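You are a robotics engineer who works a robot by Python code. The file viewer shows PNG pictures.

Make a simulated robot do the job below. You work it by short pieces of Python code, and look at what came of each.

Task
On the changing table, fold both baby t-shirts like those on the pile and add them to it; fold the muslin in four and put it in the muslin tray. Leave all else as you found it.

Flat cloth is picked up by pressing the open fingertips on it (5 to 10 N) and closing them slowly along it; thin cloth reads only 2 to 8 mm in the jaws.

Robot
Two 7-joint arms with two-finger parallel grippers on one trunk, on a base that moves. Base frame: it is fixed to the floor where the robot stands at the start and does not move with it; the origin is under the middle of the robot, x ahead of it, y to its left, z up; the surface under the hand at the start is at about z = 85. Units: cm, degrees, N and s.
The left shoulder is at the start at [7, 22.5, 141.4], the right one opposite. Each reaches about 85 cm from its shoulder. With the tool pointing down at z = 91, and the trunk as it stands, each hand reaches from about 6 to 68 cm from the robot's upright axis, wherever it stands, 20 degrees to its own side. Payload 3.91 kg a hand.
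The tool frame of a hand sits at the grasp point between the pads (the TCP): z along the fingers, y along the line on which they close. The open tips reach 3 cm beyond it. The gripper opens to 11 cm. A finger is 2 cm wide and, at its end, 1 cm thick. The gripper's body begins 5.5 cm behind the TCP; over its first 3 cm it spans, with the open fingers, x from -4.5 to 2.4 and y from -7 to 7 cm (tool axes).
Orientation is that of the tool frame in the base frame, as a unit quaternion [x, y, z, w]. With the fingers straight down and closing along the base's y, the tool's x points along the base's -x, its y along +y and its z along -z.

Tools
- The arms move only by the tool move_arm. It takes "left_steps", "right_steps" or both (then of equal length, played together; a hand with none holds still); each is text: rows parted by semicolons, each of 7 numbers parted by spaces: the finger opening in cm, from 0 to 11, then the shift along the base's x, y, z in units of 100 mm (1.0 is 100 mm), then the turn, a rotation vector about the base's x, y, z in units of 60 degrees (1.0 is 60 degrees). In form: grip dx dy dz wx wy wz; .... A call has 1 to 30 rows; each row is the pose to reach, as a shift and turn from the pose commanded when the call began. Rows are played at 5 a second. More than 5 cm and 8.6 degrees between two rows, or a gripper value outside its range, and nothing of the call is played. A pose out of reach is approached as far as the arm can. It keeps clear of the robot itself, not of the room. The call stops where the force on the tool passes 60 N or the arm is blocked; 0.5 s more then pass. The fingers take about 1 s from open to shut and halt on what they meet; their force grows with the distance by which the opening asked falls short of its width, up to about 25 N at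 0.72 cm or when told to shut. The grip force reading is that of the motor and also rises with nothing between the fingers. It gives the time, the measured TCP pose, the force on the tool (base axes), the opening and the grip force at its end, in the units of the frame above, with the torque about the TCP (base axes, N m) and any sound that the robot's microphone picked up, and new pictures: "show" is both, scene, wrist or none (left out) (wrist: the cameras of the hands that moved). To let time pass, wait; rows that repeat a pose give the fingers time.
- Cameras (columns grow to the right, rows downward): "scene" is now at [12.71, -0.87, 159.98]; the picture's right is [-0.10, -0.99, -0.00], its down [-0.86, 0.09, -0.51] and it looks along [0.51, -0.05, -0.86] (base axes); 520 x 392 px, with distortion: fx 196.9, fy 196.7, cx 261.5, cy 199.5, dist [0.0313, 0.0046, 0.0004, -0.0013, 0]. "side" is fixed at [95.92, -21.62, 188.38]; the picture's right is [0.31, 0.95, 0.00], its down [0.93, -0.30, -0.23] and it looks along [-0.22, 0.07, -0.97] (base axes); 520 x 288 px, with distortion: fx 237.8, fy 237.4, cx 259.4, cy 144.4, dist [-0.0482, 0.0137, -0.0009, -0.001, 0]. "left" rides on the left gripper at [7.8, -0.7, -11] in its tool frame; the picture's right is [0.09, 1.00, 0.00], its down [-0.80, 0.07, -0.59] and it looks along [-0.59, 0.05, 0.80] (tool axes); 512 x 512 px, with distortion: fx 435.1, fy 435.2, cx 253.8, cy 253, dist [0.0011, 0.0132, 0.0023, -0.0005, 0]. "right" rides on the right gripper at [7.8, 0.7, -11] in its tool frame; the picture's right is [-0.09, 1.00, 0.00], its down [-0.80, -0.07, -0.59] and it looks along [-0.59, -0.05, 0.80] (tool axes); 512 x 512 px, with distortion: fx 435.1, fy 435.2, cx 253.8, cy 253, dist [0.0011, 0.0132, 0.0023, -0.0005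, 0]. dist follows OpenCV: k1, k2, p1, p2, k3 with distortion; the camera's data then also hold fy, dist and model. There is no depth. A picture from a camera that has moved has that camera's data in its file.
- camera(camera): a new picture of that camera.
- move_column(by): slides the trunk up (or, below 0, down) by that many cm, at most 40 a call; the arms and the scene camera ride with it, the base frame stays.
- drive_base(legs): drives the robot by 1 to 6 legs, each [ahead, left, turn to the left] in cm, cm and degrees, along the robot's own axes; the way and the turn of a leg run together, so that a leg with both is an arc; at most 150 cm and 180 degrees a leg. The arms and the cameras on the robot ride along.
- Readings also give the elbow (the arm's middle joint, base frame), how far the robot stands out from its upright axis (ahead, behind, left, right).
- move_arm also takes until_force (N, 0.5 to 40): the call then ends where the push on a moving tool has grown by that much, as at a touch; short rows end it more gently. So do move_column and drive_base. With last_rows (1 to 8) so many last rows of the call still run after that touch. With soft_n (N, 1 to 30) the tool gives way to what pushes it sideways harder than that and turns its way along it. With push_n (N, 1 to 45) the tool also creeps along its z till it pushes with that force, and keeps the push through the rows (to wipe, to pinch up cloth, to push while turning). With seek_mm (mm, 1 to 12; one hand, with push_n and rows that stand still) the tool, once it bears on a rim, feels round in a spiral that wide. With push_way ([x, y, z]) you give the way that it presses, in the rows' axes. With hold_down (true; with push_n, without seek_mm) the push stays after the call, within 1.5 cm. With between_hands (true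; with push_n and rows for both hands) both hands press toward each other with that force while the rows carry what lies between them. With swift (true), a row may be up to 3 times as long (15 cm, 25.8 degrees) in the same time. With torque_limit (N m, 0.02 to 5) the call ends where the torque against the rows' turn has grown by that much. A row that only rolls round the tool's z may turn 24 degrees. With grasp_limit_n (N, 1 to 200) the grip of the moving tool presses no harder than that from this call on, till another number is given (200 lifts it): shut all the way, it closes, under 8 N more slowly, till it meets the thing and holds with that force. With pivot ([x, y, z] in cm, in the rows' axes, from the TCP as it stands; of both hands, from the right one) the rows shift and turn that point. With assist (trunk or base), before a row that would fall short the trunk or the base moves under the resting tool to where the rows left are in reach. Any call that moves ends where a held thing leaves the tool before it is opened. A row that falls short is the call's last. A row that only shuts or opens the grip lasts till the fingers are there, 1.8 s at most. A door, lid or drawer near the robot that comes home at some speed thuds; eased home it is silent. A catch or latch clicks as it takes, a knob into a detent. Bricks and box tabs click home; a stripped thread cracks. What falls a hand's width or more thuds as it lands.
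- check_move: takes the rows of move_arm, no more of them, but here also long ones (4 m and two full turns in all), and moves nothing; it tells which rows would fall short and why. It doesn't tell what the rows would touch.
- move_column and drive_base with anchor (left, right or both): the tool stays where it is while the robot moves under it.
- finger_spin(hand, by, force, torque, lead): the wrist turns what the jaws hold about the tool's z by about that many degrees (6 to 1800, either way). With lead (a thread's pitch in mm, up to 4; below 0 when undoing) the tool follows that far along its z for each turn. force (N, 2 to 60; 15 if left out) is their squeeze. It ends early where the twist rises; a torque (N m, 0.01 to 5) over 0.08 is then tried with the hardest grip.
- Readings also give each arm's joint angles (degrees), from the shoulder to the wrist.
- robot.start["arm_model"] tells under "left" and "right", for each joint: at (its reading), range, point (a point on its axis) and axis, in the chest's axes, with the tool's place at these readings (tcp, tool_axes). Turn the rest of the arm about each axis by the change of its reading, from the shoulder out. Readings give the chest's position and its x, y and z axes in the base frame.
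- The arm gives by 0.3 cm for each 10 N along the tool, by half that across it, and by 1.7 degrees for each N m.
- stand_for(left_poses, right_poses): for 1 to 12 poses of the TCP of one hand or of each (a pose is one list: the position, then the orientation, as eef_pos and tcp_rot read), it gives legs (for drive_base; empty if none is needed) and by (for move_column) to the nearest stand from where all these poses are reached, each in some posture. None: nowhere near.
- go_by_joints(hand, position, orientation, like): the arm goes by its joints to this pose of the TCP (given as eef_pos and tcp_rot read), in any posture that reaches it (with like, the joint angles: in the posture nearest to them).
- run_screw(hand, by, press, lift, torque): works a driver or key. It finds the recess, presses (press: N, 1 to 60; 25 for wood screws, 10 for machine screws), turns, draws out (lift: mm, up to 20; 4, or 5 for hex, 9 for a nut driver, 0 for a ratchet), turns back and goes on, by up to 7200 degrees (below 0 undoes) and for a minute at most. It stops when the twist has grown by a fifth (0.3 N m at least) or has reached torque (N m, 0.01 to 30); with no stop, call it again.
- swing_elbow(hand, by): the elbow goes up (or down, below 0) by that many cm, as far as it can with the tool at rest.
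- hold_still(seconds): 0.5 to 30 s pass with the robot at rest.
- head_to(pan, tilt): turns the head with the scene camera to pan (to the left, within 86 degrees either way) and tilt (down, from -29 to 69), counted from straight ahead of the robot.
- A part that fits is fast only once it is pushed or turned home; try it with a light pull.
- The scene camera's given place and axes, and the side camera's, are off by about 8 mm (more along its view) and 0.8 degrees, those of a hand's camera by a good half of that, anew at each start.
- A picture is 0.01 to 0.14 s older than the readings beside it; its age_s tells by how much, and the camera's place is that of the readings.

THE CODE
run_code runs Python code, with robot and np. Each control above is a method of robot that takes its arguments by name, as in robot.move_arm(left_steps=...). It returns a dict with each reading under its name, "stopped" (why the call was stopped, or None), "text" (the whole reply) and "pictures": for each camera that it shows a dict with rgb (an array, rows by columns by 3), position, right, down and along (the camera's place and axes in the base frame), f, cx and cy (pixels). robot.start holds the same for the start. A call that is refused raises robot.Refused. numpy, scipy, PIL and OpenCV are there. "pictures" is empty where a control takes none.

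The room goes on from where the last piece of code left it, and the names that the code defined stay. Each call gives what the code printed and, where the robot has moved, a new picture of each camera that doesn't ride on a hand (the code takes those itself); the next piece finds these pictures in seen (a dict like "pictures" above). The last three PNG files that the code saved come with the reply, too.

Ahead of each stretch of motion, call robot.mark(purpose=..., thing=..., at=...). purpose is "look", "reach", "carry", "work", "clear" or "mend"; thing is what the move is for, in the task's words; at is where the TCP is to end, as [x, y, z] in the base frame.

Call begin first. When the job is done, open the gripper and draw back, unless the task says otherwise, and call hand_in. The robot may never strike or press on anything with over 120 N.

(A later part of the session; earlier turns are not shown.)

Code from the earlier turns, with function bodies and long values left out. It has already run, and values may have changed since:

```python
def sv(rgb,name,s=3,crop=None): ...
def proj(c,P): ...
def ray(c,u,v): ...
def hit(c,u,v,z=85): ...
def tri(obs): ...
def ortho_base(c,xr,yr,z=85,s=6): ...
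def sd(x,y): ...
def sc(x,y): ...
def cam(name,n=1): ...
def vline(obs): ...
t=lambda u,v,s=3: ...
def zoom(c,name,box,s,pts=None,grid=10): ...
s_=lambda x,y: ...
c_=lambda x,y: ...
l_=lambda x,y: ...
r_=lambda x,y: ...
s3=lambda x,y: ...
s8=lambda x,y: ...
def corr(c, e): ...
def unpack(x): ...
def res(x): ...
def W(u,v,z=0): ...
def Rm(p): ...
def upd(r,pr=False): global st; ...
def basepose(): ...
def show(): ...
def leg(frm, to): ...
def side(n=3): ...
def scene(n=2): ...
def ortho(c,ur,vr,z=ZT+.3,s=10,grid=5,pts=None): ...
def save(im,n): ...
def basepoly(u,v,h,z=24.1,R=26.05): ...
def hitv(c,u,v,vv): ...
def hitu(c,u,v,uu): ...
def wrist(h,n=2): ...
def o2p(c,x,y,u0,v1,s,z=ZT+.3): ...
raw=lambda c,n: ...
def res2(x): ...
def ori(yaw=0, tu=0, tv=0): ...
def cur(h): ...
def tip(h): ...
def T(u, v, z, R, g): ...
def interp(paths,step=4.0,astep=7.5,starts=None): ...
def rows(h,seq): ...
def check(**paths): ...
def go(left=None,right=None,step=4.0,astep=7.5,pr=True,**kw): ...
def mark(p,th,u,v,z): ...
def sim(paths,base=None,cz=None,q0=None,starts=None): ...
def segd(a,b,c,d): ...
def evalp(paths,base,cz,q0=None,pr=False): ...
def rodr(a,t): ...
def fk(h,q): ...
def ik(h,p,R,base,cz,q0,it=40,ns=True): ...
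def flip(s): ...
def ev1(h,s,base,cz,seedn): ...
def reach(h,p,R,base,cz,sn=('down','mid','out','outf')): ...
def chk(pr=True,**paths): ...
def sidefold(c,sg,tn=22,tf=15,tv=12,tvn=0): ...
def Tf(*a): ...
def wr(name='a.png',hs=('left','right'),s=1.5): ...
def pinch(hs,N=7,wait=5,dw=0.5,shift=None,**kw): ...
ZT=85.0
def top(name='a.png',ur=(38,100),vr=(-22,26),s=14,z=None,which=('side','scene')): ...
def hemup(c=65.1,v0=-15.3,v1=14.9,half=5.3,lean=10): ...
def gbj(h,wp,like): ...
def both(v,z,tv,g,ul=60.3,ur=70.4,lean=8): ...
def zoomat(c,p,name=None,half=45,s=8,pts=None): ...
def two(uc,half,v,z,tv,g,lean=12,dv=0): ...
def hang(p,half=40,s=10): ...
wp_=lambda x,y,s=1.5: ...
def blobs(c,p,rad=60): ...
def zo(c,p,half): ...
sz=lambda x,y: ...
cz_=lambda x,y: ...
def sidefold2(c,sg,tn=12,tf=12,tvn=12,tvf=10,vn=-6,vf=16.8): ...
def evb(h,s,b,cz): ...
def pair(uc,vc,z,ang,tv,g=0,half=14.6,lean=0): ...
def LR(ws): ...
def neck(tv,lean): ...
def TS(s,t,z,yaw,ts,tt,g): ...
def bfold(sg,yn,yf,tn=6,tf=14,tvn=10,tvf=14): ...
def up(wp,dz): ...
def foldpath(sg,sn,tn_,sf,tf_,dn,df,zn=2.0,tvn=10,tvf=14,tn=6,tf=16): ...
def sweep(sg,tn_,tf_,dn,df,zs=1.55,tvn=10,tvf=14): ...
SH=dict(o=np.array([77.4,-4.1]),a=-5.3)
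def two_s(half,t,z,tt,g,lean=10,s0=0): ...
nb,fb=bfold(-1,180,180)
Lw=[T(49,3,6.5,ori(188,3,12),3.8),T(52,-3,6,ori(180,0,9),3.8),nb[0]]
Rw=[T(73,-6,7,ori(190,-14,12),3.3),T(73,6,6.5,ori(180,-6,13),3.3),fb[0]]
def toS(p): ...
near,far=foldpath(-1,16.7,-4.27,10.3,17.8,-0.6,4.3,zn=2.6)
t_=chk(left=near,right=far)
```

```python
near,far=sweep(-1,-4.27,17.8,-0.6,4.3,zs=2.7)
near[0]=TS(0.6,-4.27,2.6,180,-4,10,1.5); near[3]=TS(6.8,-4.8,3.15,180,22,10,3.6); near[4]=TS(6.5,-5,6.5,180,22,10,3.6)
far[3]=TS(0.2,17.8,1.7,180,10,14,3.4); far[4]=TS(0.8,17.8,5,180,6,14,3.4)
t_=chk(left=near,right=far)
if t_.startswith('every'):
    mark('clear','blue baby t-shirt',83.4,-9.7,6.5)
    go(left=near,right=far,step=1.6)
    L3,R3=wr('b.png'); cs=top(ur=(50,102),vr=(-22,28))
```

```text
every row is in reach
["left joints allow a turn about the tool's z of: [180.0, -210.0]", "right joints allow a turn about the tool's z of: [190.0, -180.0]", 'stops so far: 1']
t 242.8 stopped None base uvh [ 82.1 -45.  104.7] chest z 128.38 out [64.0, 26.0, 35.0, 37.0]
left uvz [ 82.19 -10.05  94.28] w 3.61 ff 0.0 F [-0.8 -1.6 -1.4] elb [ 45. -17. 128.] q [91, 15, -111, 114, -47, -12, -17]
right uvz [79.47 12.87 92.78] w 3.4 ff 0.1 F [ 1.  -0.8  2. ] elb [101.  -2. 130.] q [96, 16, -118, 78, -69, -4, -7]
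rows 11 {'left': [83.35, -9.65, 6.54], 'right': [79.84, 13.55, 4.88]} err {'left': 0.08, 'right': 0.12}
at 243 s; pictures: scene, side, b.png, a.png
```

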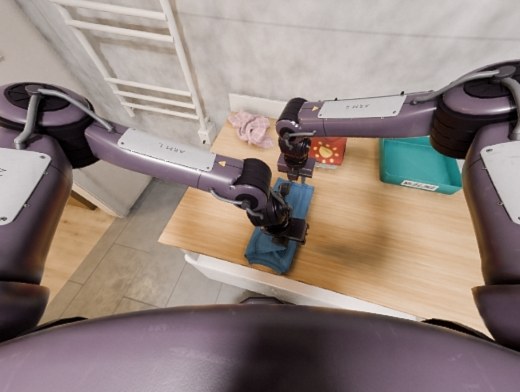

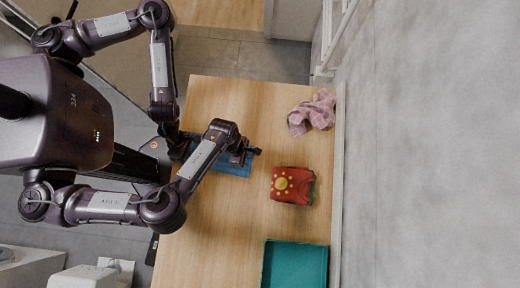

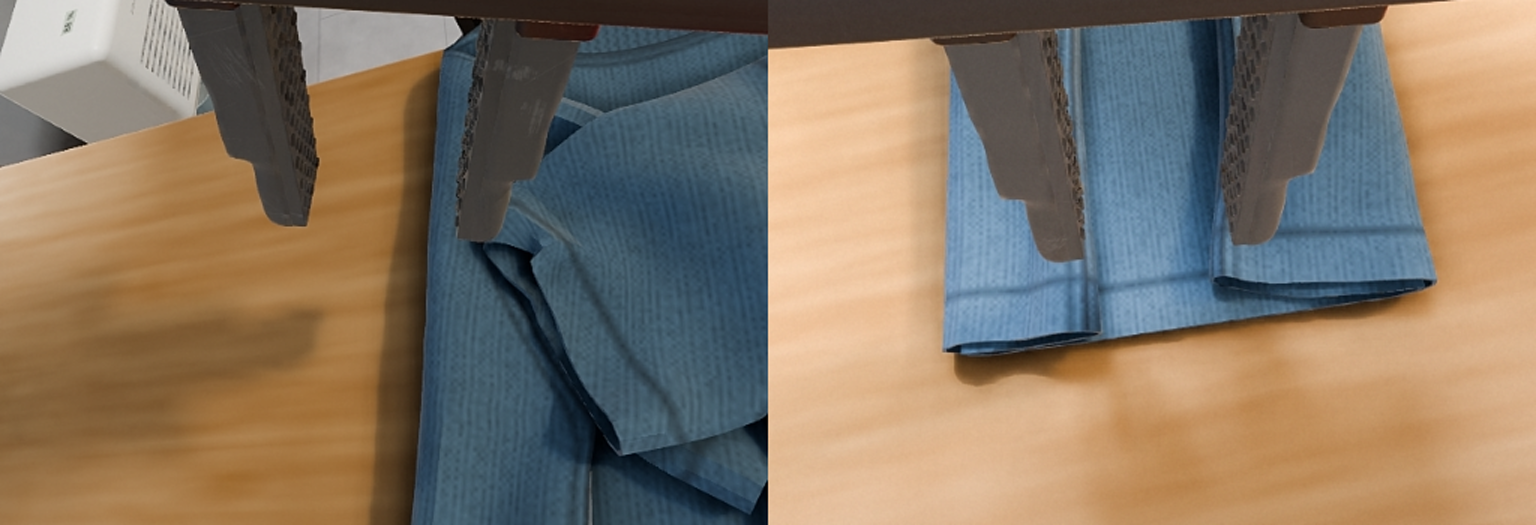

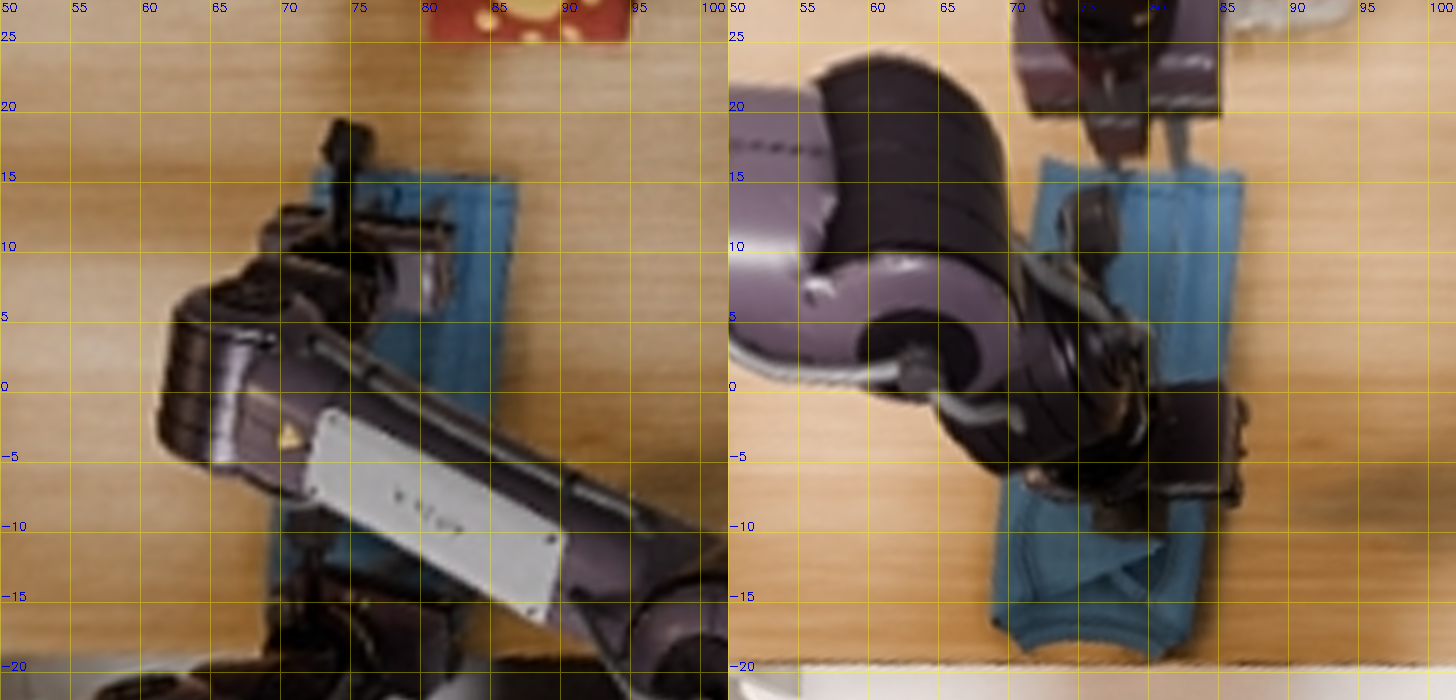

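```python
mark('reach','blue baby t-shirt',84.2,13.2,4)
r=upd(robot.drive_base(legs=[leg(basepose(),(86,-44.9,90.5))]),1); print(r['text'].splitlines()[-2:])
g0=two_s(4.9,18.0,4,-4,3.6,lean=10,s0=.45)
Lw=[T(80,-8,7.5,ori(215,14,6),3.6),T(72,5,7,ori(250,10,0),3.6),g0[0]]; Rw=[T(96,12,7,ori(150,-2,8),3.6),T(90,13,6.5,ori(110,-7,1),3.6),g0[1]]
t_=chk(left=Lw,right=Rw)
if t_.startswith('every'):
    go(left=Lw,right=Rw,step=3.8,astep=8)
    L3,R3=wr('b.png')
    save(np.hstack([ortho(L3,(68,90),(6,22),z=ZT+.7,s=35,grid=2),ortho(R3,(68,90),(6,22),z=ZT+.7,s=35,grid=2)]),'c.png')
    print(tip('left'),tip('right')); cs=top(ur=(60,96),vr=(-22,22),s=18)
```

```text
t 244.6 stopped None base uvh [ 86.  -45.2  90.8] chest z 128.38 out [64.0, 26.0, 35.0, 37.0]
left uvz [ 94.74 -11.11  94.27] w 3.61 ff 0.0 F [-1.6 -1.6 -2.2] elb [ 57.  -9. 128.] q [91, 15, -111, 114, -47, -12, -17]
right uvz [97.81 11.79 92.77] w 3.4 ff 0.1 F [-0.3 -1.8  2.3] elb [115.  -8. 130.] q [96, 16, -118, 79, -69, -4, -7]
['head pan, tilt: [0.0, 58.0]', 'stops so far: 1']
every row is in reach
["left joints allow a turn about the tool's z of: [230.0, -150.0]", "right joints allow a turn about the tool's z of: [130.0, -260.0]", 'stops so far: 1']
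t 249.1 stopped None base uvh [ 86.  -45.2  90.8] chest z 128.5 out [67.0, 26.0, 36.0, 28.0]
left uvz [74.11 14.54 91.94] w 3.61 ff 0.0 F [ 0.4 -3.   0.3] elb [ 57.  -9. 126.] q [87, 15, -108, 52, -71, 19, 34]
right uvz [84.79 13.61 91.94] w 3.7 ff 0.0 F [ 1.8 -1.   1.6] elb [107.  -8. 124.] q [82, 1, -97, 44, -74, 9, 49]
rows 17 {'left': [74.61, 14.29, 3.99], 'right': [84.26, 13.45, 3.99]} err {'left': 0.06, 'right': 0.18}
[74.60959892 14.28654059 88.99257962] [84.25609124 13.4479278  88.99276998]
at 249 s; pictures: scene, side, b.png, c.png, a.png
```

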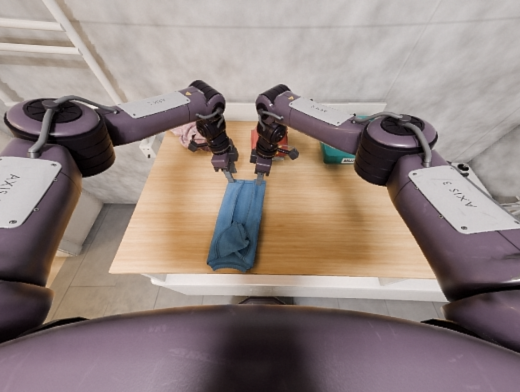

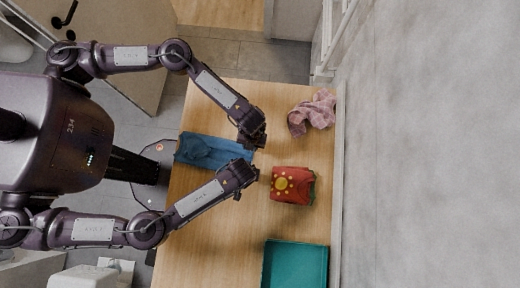

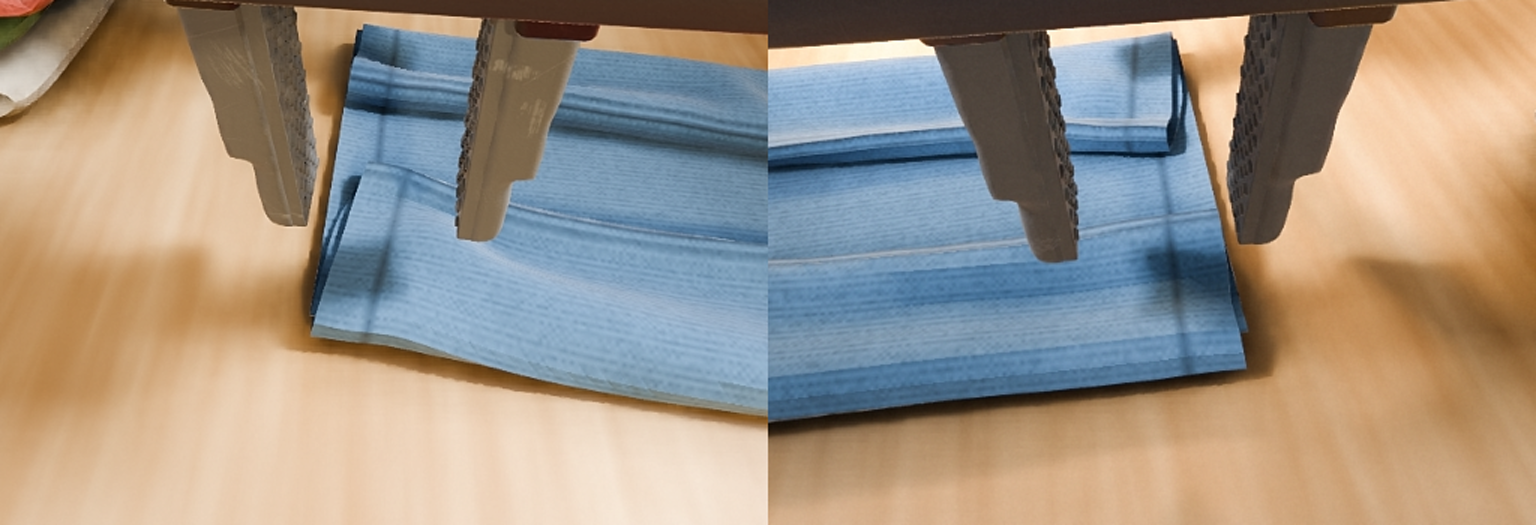

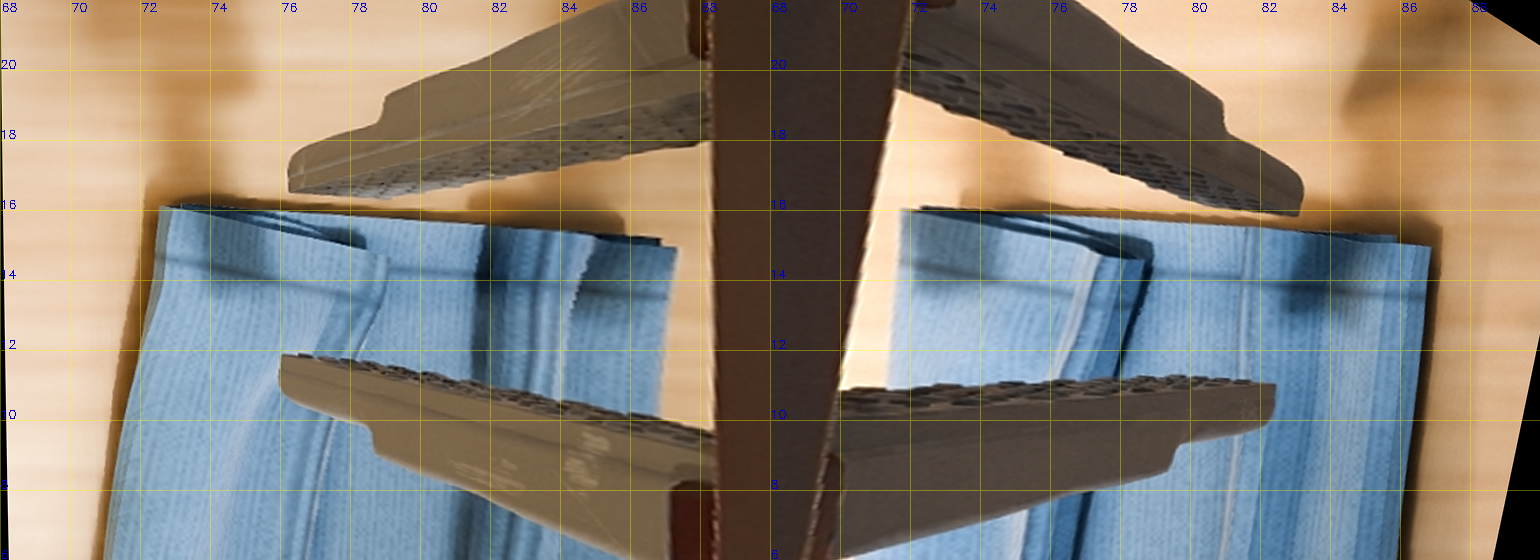

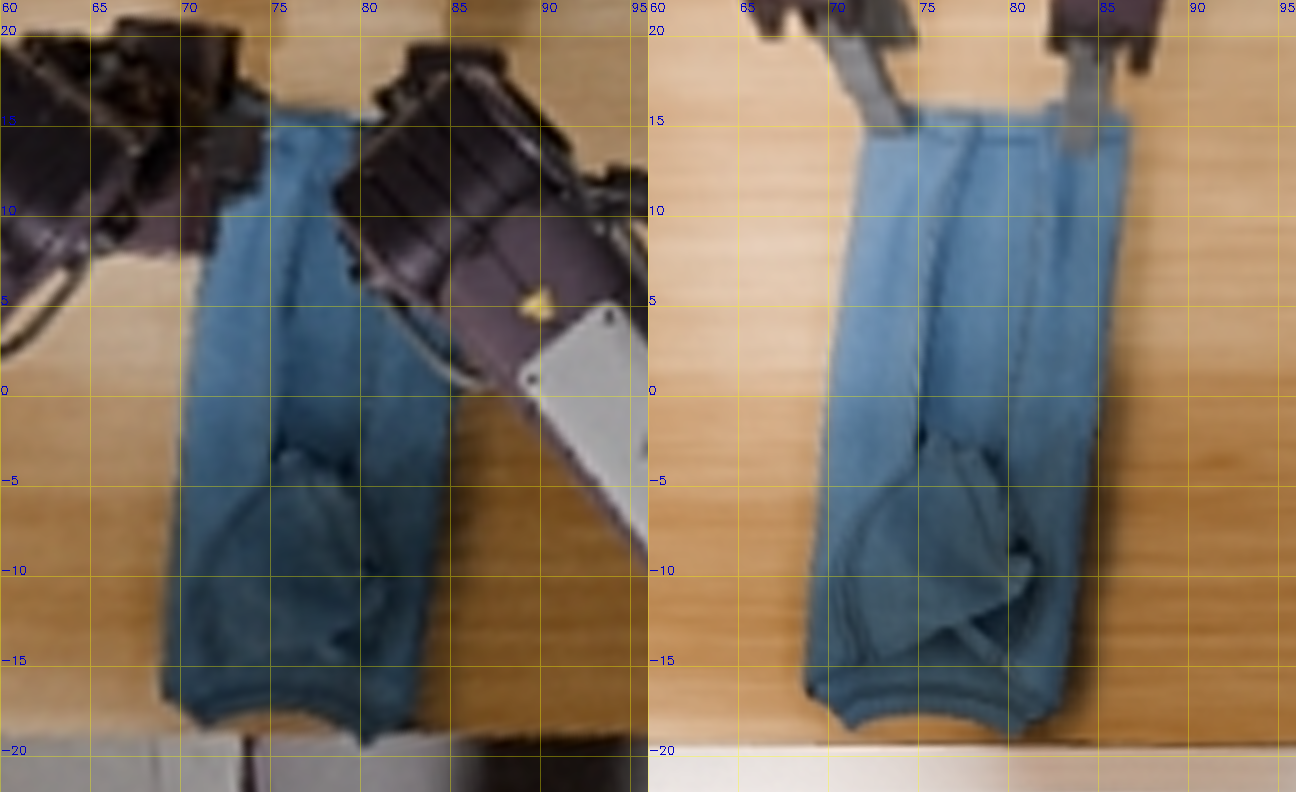

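```python
g1=two_s(4.85,18.35,1.0,-6,3.6,lean=9,s0=.45)
t_=chk(**LR([g1]))
mark('reach','blue baby t-shirt',84.3,13.7,.5)
go(**LR([g1]),step=1.5,pr=False)
pinch(['left','right'],wait=4,dw=0.4,shift={'left':[-.14,-1.5,0],'right':[-.14,-1.5,0]})
L3,R3=wr('b.png'); print(toS(tip('left')),toS(tip('right')))
```

```text
every row is in reach
["left joints allow a turn about the tool's z of: [230.0, -160.0]", "right joints allow a turn about the tool's z of: [150.0, -260.0]", 'stops so far: 1']
["left joints allow a turn about the tool's z of: [230.0, -150.0]", "right joints allow a turn about the tool's z of: [140.0, -260.0]", 'stops so far: 1']
t 254.7 stopped None base uvh [ 86.  -45.2  90.8] chest z 128.51 out [66.0, 26.0, 35.0, 28.0]
left uvz [74.3  13.35 88.36] w 0.6 ff 11.3 F [1.  0.5 7. ] elb [ 58.  -9. 124.] q [83, 12, -109, 49, -69, 19, 33]
right uvz [84.69 12.3  88.41] w 0.69 ff 13.6 F [0.4 1.5 6.9] elb [105.  -8. 122.] q [78, -1, -99, 40, -72, 9, 48]
{'left': [74.74, 13.01, 0.41], 'right': [84.19, 12.05, 0.46]}
(np.float64(-4.23), np.float64(16.79)) (np.float64(5.27), np.float64(16.71))
at 255 s; pictures: scene, side, b.png
```

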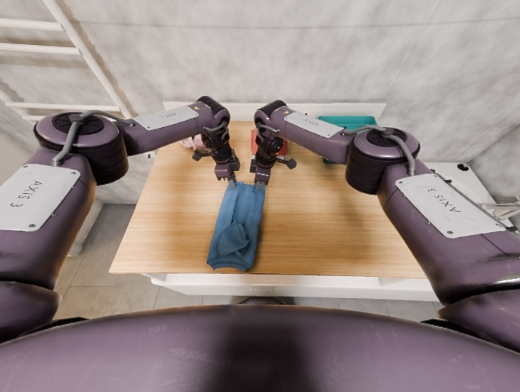

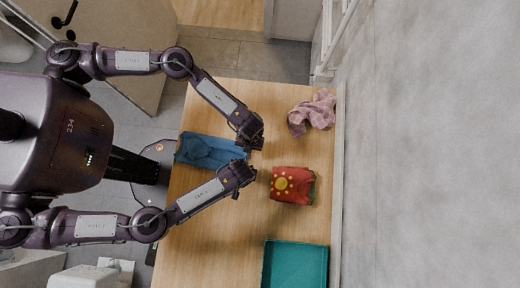

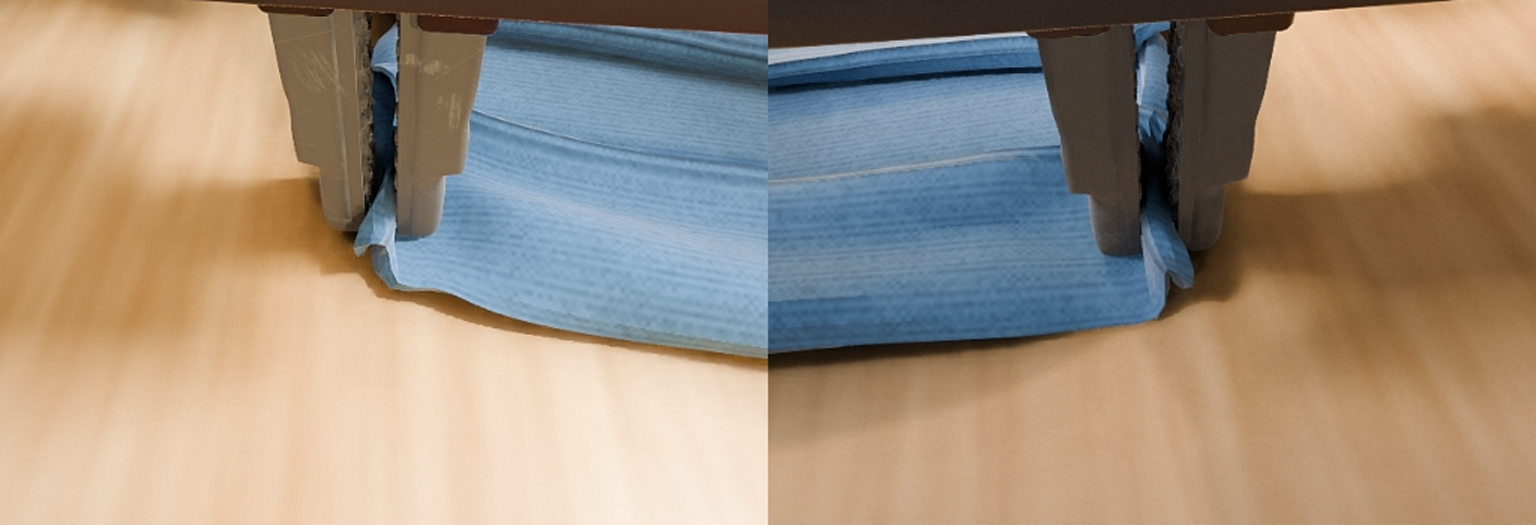

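```python
ws=[two_s(4.8,12.5,6.5,-3,0,lean=10,s0=.5),two_s(4.8,6.5,11.7,2,0,lean=10,s0=.4),two_s(4.8,1.5,13.5,7,0,lean=10,s0=.25),two_s(4.8,-4,11.5,13,0,lean=11,s0=.1),two_s(4.8,-9,7.4,19,0,lean=12,s0=0),two_s(4.8,-12.3,3.3,24,0,lean=12,s0=-.1)]
rel=[two_s(4.8,-12.4,3.4,20,1.5,lean=12,s0=-.1),two_s(4.8,-12.4,3.6,8,3.3,lean=12,s0=-.1),two_s(4.8,-13.2,3.0,0,3.3,lean=12,s0=-.1),two_s(4.8,-17.8,2.7,-4,3.3,lean=12,s0=-.1),two_s(5,-17.5,7,-2,3.3,lean=12,s0=0)]
t_=chk(**LR(ws+rel))
if t_.startswith('every'):
    mark('work','blue baby t-shirt',81,-16.8,3.3)
    go(**LR(ws),step=2.6)
    L3,R3=wr('b.png'); cs=top(ur=(60,96),vr=(-24,12),s=20,z=ZT+1.5)
```

```text
right hand would fall short: row 6 (row 6: the arm would meet the robot's body; short by 0.9 cm and 1.0 degrees; another posture of the arm reaches the last pose; with assist the robot looks for a place from which the rows are in reach)
at 255 s; pictures: scene, side
```

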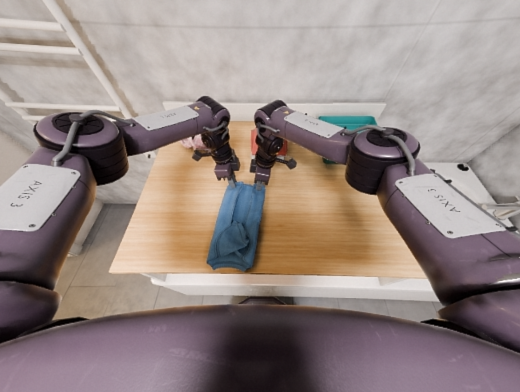

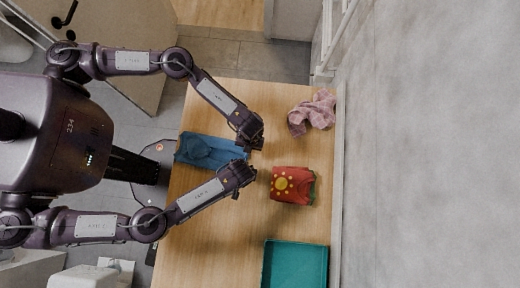

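```python
ws=[two_s(4.8,12.5,6.5,-3,0,lean=10,s0=.5),two_s(4.8,6.5,11.7,1,0,lean=10,s0=.4),two_s(4.8,1.5,13.5,5,0,lean=10,s0=.25),two_s(4.8,-4,11.5,9,0,lean=11,s0=.1),two_s(4.8,-9,7.4,13,0,lean=12,s0=0),two_s(4.8,-12.3,3.3,16,0,lean=12,s0=-.1)]
rel[0]=two_s(4.8,-12.4,3.4,14,1.5,lean=12,s0=-.1)
t_=chk(**LR(ws+rel))
if t_.startswith('every'):
    mark('work','blue baby t-shirt',81,-16.8,3.3)
    go(**LR(ws),step=2.6)
    L3,R3=wr('b.png'); cs=top(ur=(60,96),vr=(-24,12),s=20,z=ZT+1.5)
```

```text
every row is in reach
["left joints allow a turn about the tool's z of: [230.0, -120.0]", "right joints allow a turn about the tool's z of: [50.0, -170.0]", 'stops so far: 1']
t 259.6 stopped None base uvh [ 86.  -45.2  90.8] chest z 128.38 out [44.0, 26.0, 56.0, 29.0]
left uvz [ 70.59 -16.78  90.88] w 0.48 ff 25.0 F [ 0.7 -1.1 -0.3] elb [ 36. -26. 124.] q [75, 68, -113, 142, -46, -38, 49]
right uvz [ 81.48 -17.9   90.93] w 0.64 ff 13.0 F [ 1.1 -0.3  2.6] elb [107.  -8. 125.] q [86, 2, -114, 123, -70, -36, 124]
rows 19 {'left': [71.29, -16.04, 3.06], 'right': [80.96, -17.05, 3.1]} err {'left': 0.29, 'right': 0.31}
at 260 s; pictures: scene, side, b.png, a.png
```

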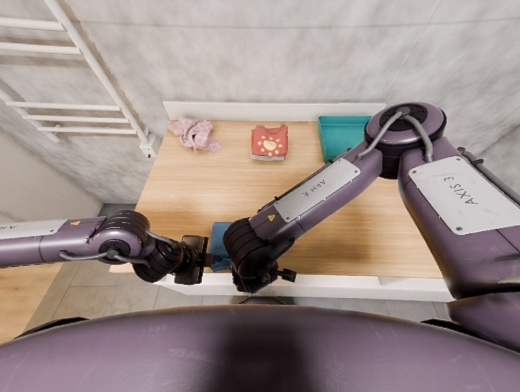

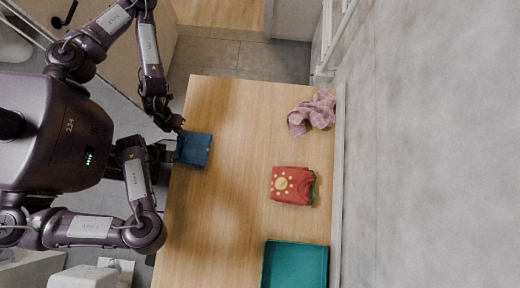

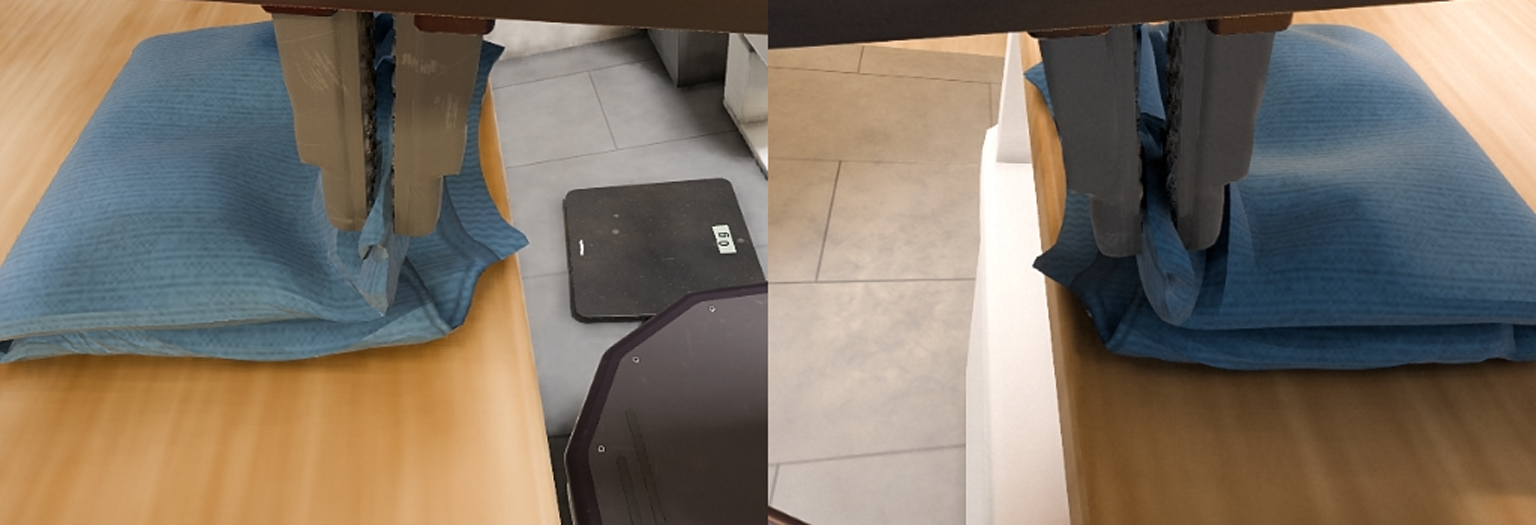

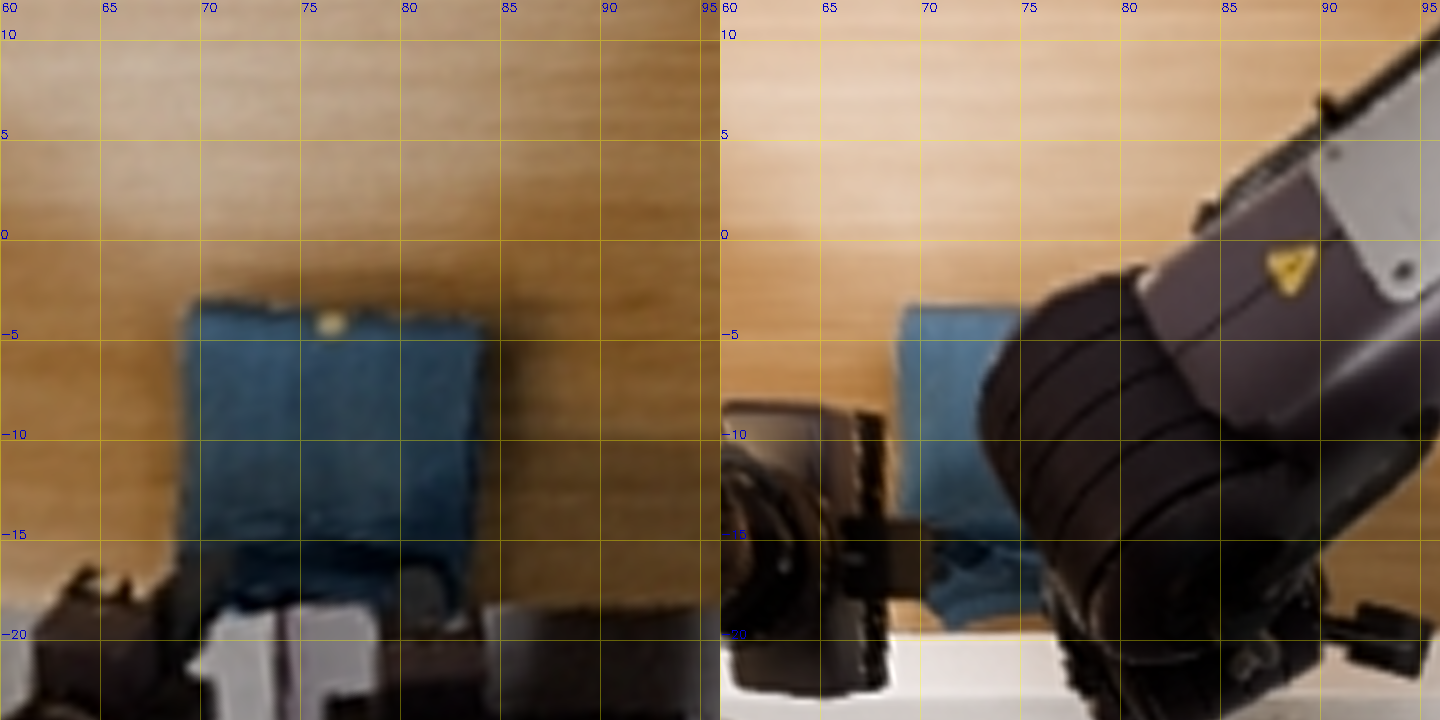

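```python
rel=[two_s(4.8,-12.3,3.4,14,1.5,lean=12,s0=-.1),two_s(4.8,-11.4,3.9,8,3.6,lean=12,s0=-.1),two_s(4.8,-11.9,3.15,0,3.6,lean=12,s0=-.1),two_s(4.8,-17.6,2.9,-4,3.6,lean=12,s0=-.1),two_s(5,-16.5,7,-2,3.6,lean=12,s0=0),two_s(4.8,-6,8,-5,4.2,lean=12,s0=-.3),two_s(4.8,-0.8,5,-8,4.2,lean=12,s0=-.5)]
t_=chk(**LR(rel))
if t_.startswith('every'):
    mark('clear','blue baby t-shirt',81,-21,7)
    go(**LR(rel[:5]),step=1.6,pr=False)
    mark('reach','blue baby t-shirt',81.6,-5.3,5)
    go(**LR(rel[5:]),step=3)
    L3,R3=wr('b.png'); cs=top(ur=(60,96),vr=(-24,12),s=20,z=ZT+1.5)
    save(np.hstack([ortho(L3,(66,88),(-16,2),z=ZT+1.5,s=35,grid=2),ortho(R3,(66,88),(-16,2),z=ZT+1.5,s=35,grid=2)]),'c.png')
```

```text
every row is in reach
["left joints allow a turn about the tool's z of: [240.0, -100.0]", "right joints allow a turn about the tool's z of: [60.0, -300.0]", 'stops so far: 1']
["left joints allow a turn about the tool's z of: [240.0, -120.0]", "right joints allow a turn about the tool's z of: [90.0, -280.0]", 'stops so far: 1']
t 265.0 stopped None base uvh [ 86.  -45.2  90.8] chest z 128.4 out [50.0, 26.0, 49.0, 36.0]
left uvz [71.53 -3.87 92.78] w 4.19 ff 0.0 F [-1.  -2.9 -0.6] elb [ 44. -16. 126.] q [86, 44, -103, 106, -70, 6, 55]
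right uvz [82.17 -4.67 92.87] w 4.26 ff 0.0 F [ 2.2 -0.9  0.7] elb [115.  -8. 127.] q [88, 16, -106, 97, -62, 5, 87]
rows 7 {'left': [72.11, -4.33, 4.87], 'right': [81.52, -5.02, 4.96]} err {'left': 0.16, 'right': 0.29}
at 265 s; pictures: scene, side, b.png, a.png, c.png
```

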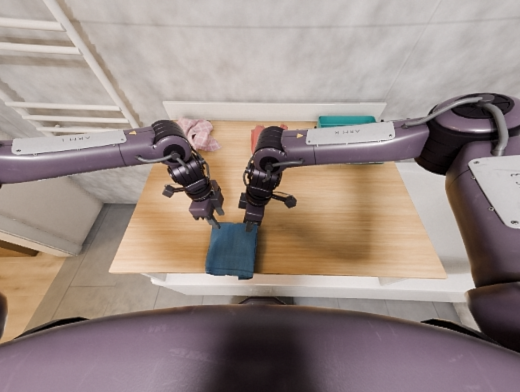

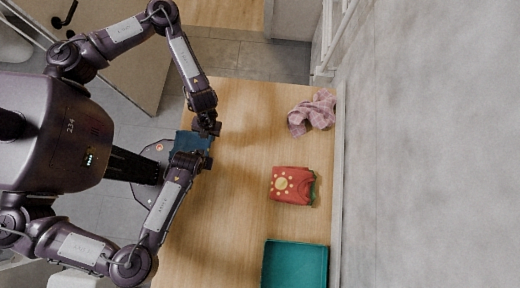

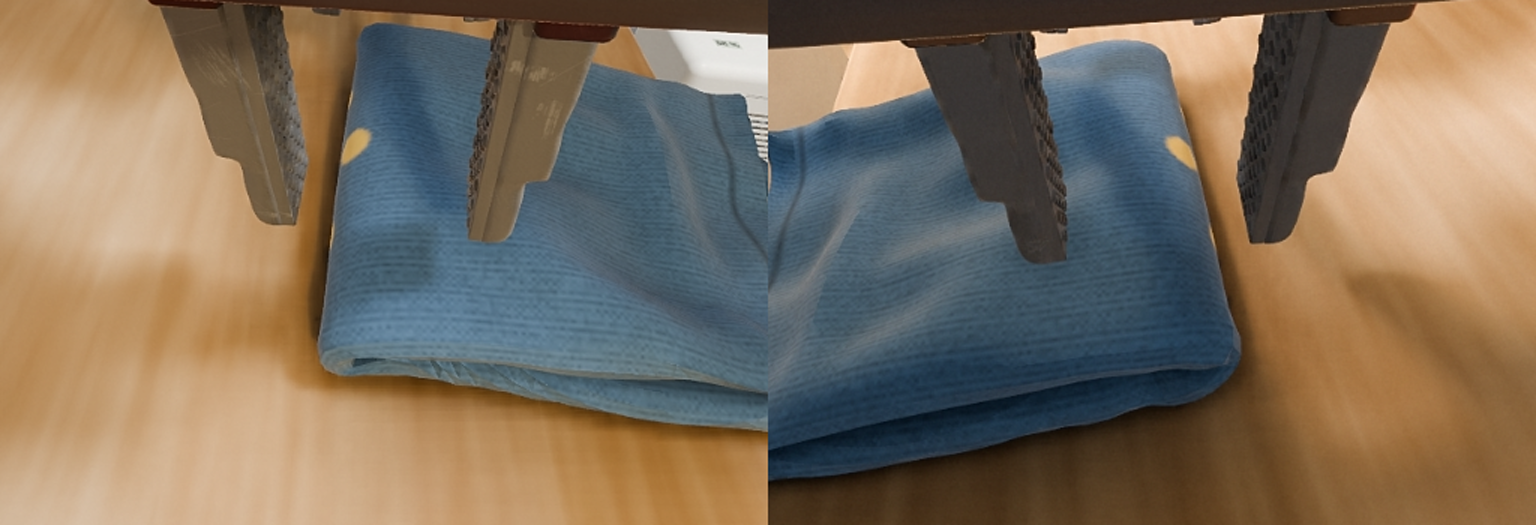

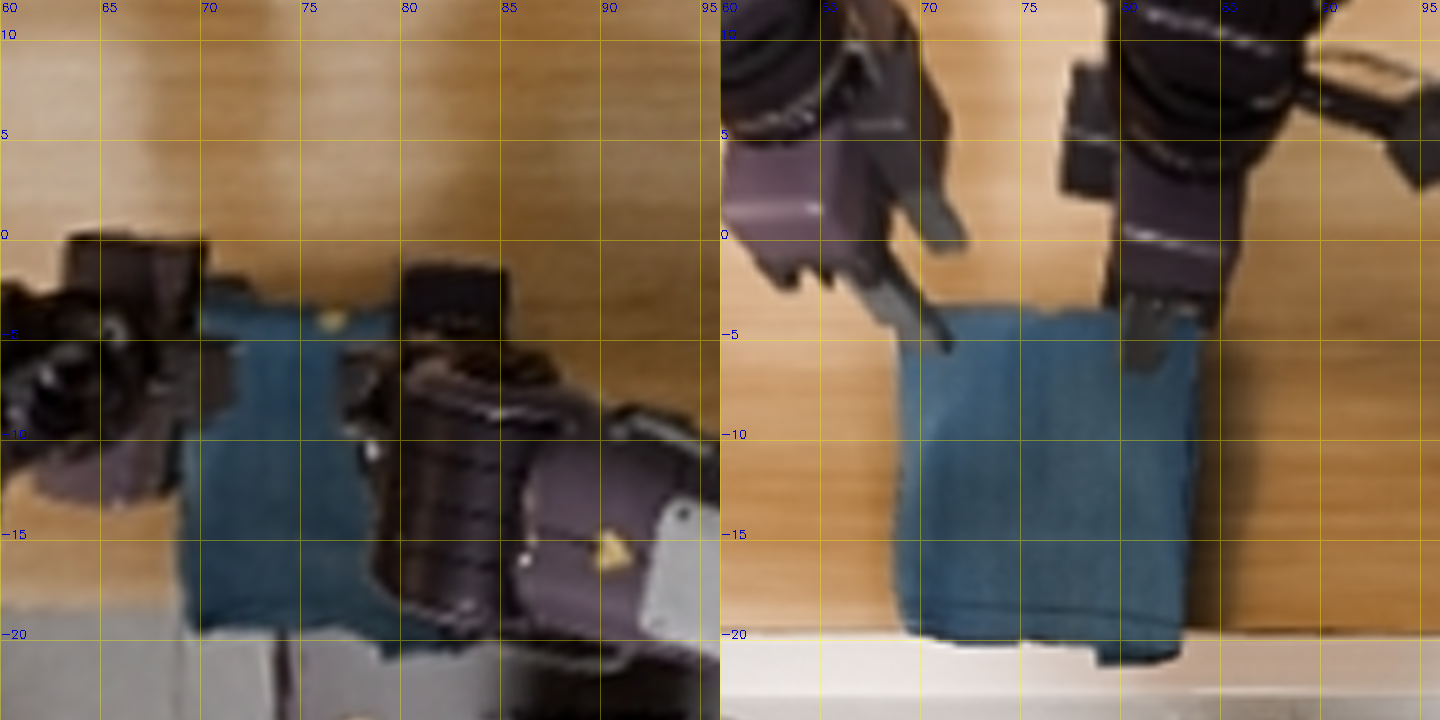

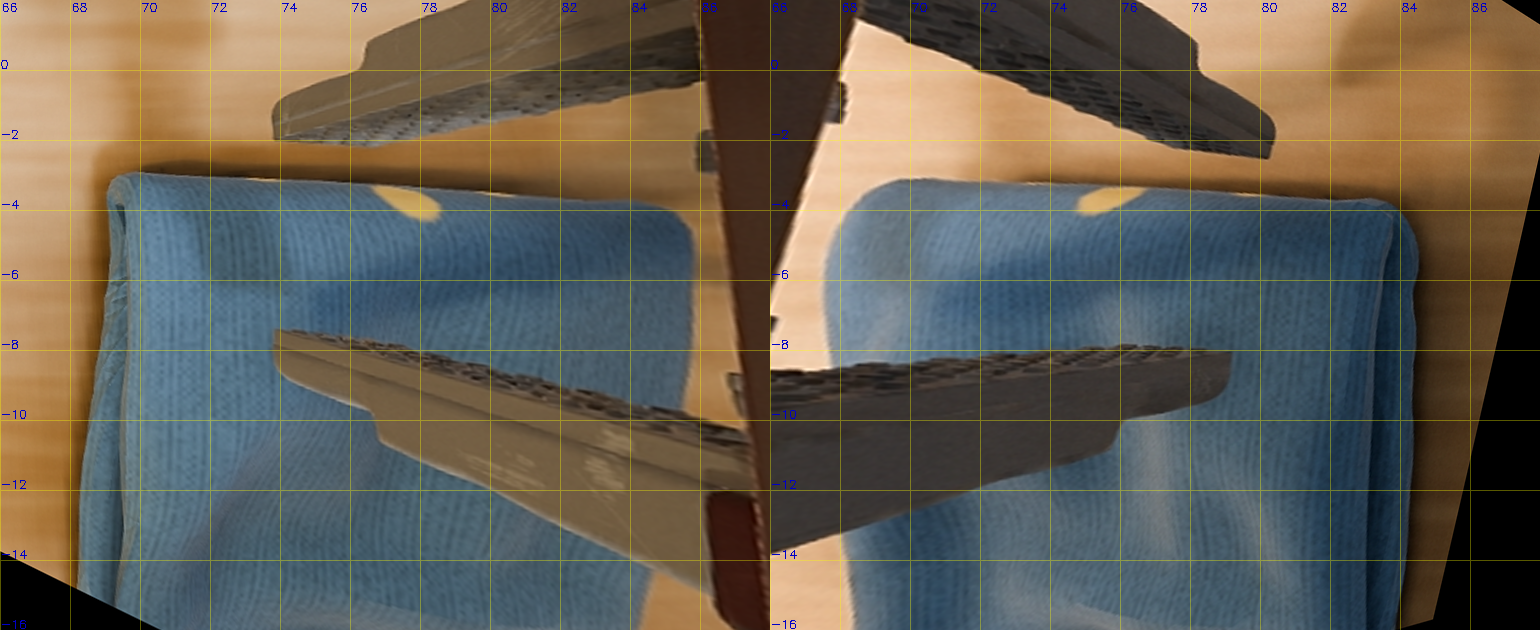

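```python
g1=two_s(4.8,-1.0,1.45,-9,4.2,lean=11,s0=-.6)
go(**LR([g1]),step=1.2,pr=False)
pinch(['left','right'],wait=4,dw=0.42,shift={'left':[-.14,-1.55,0],'right':[-.14,-1.55,0]})
L3,R3=wr('b.png'); print(toS(tip('left')),toS(tip('right')))
```

```text
["left joints allow a turn about the tool's z of: [240.0, -120.0]", "right joints allow a turn about the tool's z of: [100.0, -280.0]", 'stops so far: 1']
["left joints allow a turn about the tool's z of: [240.0, -120.0]", "right joints allow a turn about the tool's z of: [100.0, -280.0]", 'stops so far: 1']
t 270.1 stopped None base uvh [ 86.  -45.2  90.8] chest z 128.41 out [50.0, 26.0, 49.0, 35.0]
left uvz [71.51 -5.7  88.72] w 0.83 ff 16.7 F [0.6 1.7 6.1] elb [ 44. -16. 124.] q [81, 43, -105, 104, -67, 2, 54]
right uvz [81.8  -6.62 88.87] w 0.83 ff 14.5 F [1.1 2.2 5.8] elb [114.  -8. 124.] q [83, 15, -108, 96, -60, 1, 86]
{'left': [72.03, -6.21, 0.81], 'right': [81.18, -7.03, 0.96]}
(np.float64(-5.15), np.float64(-2.6)) (np.float64(4.04), np.float64(-2.57))
at 270 s; pictures: scene, side, b.png
```

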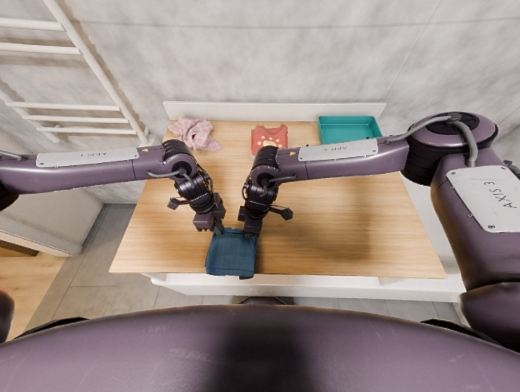

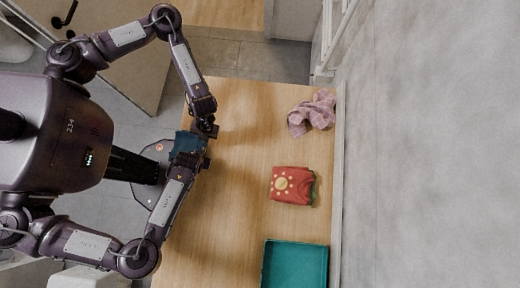

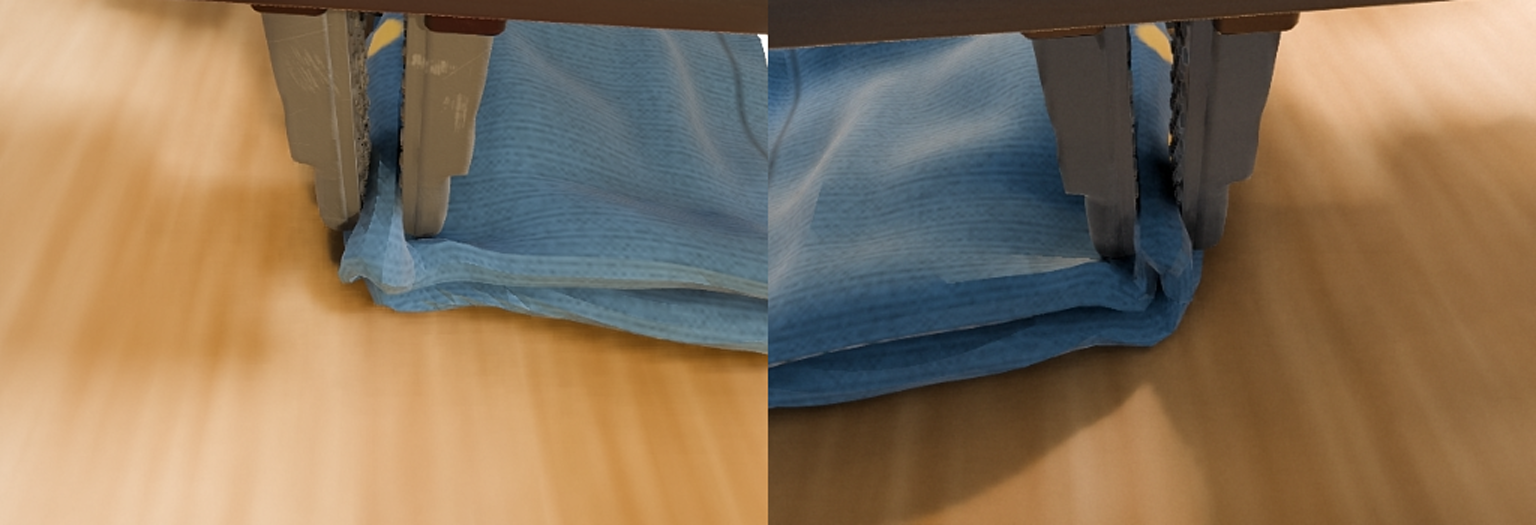

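```python
mark('carry','blue baby t-shirt',92.9,28.5,8.5)
ws=[two(76.7,4.65,-6.3,7,-5,0,dv=-.35),two(78,4.75,-2,16,3,0,dv=-.2),two(83,4.75,12,23.5,16,0),two(87,4.75,28,25,32,0),two(88.2,4.75,39,23.5,44,0)]
t_=chk(**LR(ws))
if t_.startswith('every'):
    go(**LR(ws),step=2.3)
    C3,S3,L3,R3=hang([88,41,ZT+13])
```

```text
every row is in reach
["left joints allow a turn about the tool's z of: [240.0, -260.0]", "right joints allow a turn about the tool's z of: [280.0, -240.0]", 'stops so far: 1']
t 276.9 stopped None base uvh [ 86.  -45.2  90.8] chest z 128.31 out [85.0, 26.0, 28.0, 33.0]
left uvz [ 83.03  37.13 110.39] w 0.76 ff 15.0 F [ 1.4  1.8 -0.7] elb [ 67.  -8. 130.] q [95, -4, -111, 25, -42, 6, 40]
right uvz [ 93.52  36.75 110.37] w 0.76 ff 12.5 F [ 1.  -1.9  1.3] elb [111.  -8. 132.] q [98, 9, -110, 41, -40, 2, 41]
rows 28 {'left': [83.59, 39.19, 23.28], 'right': [92.98, 38.82, 23.27]} err {'left': 0.32, 'right': 0.29}
at 278 s; pictures: scene, side, a.png, b.png
```

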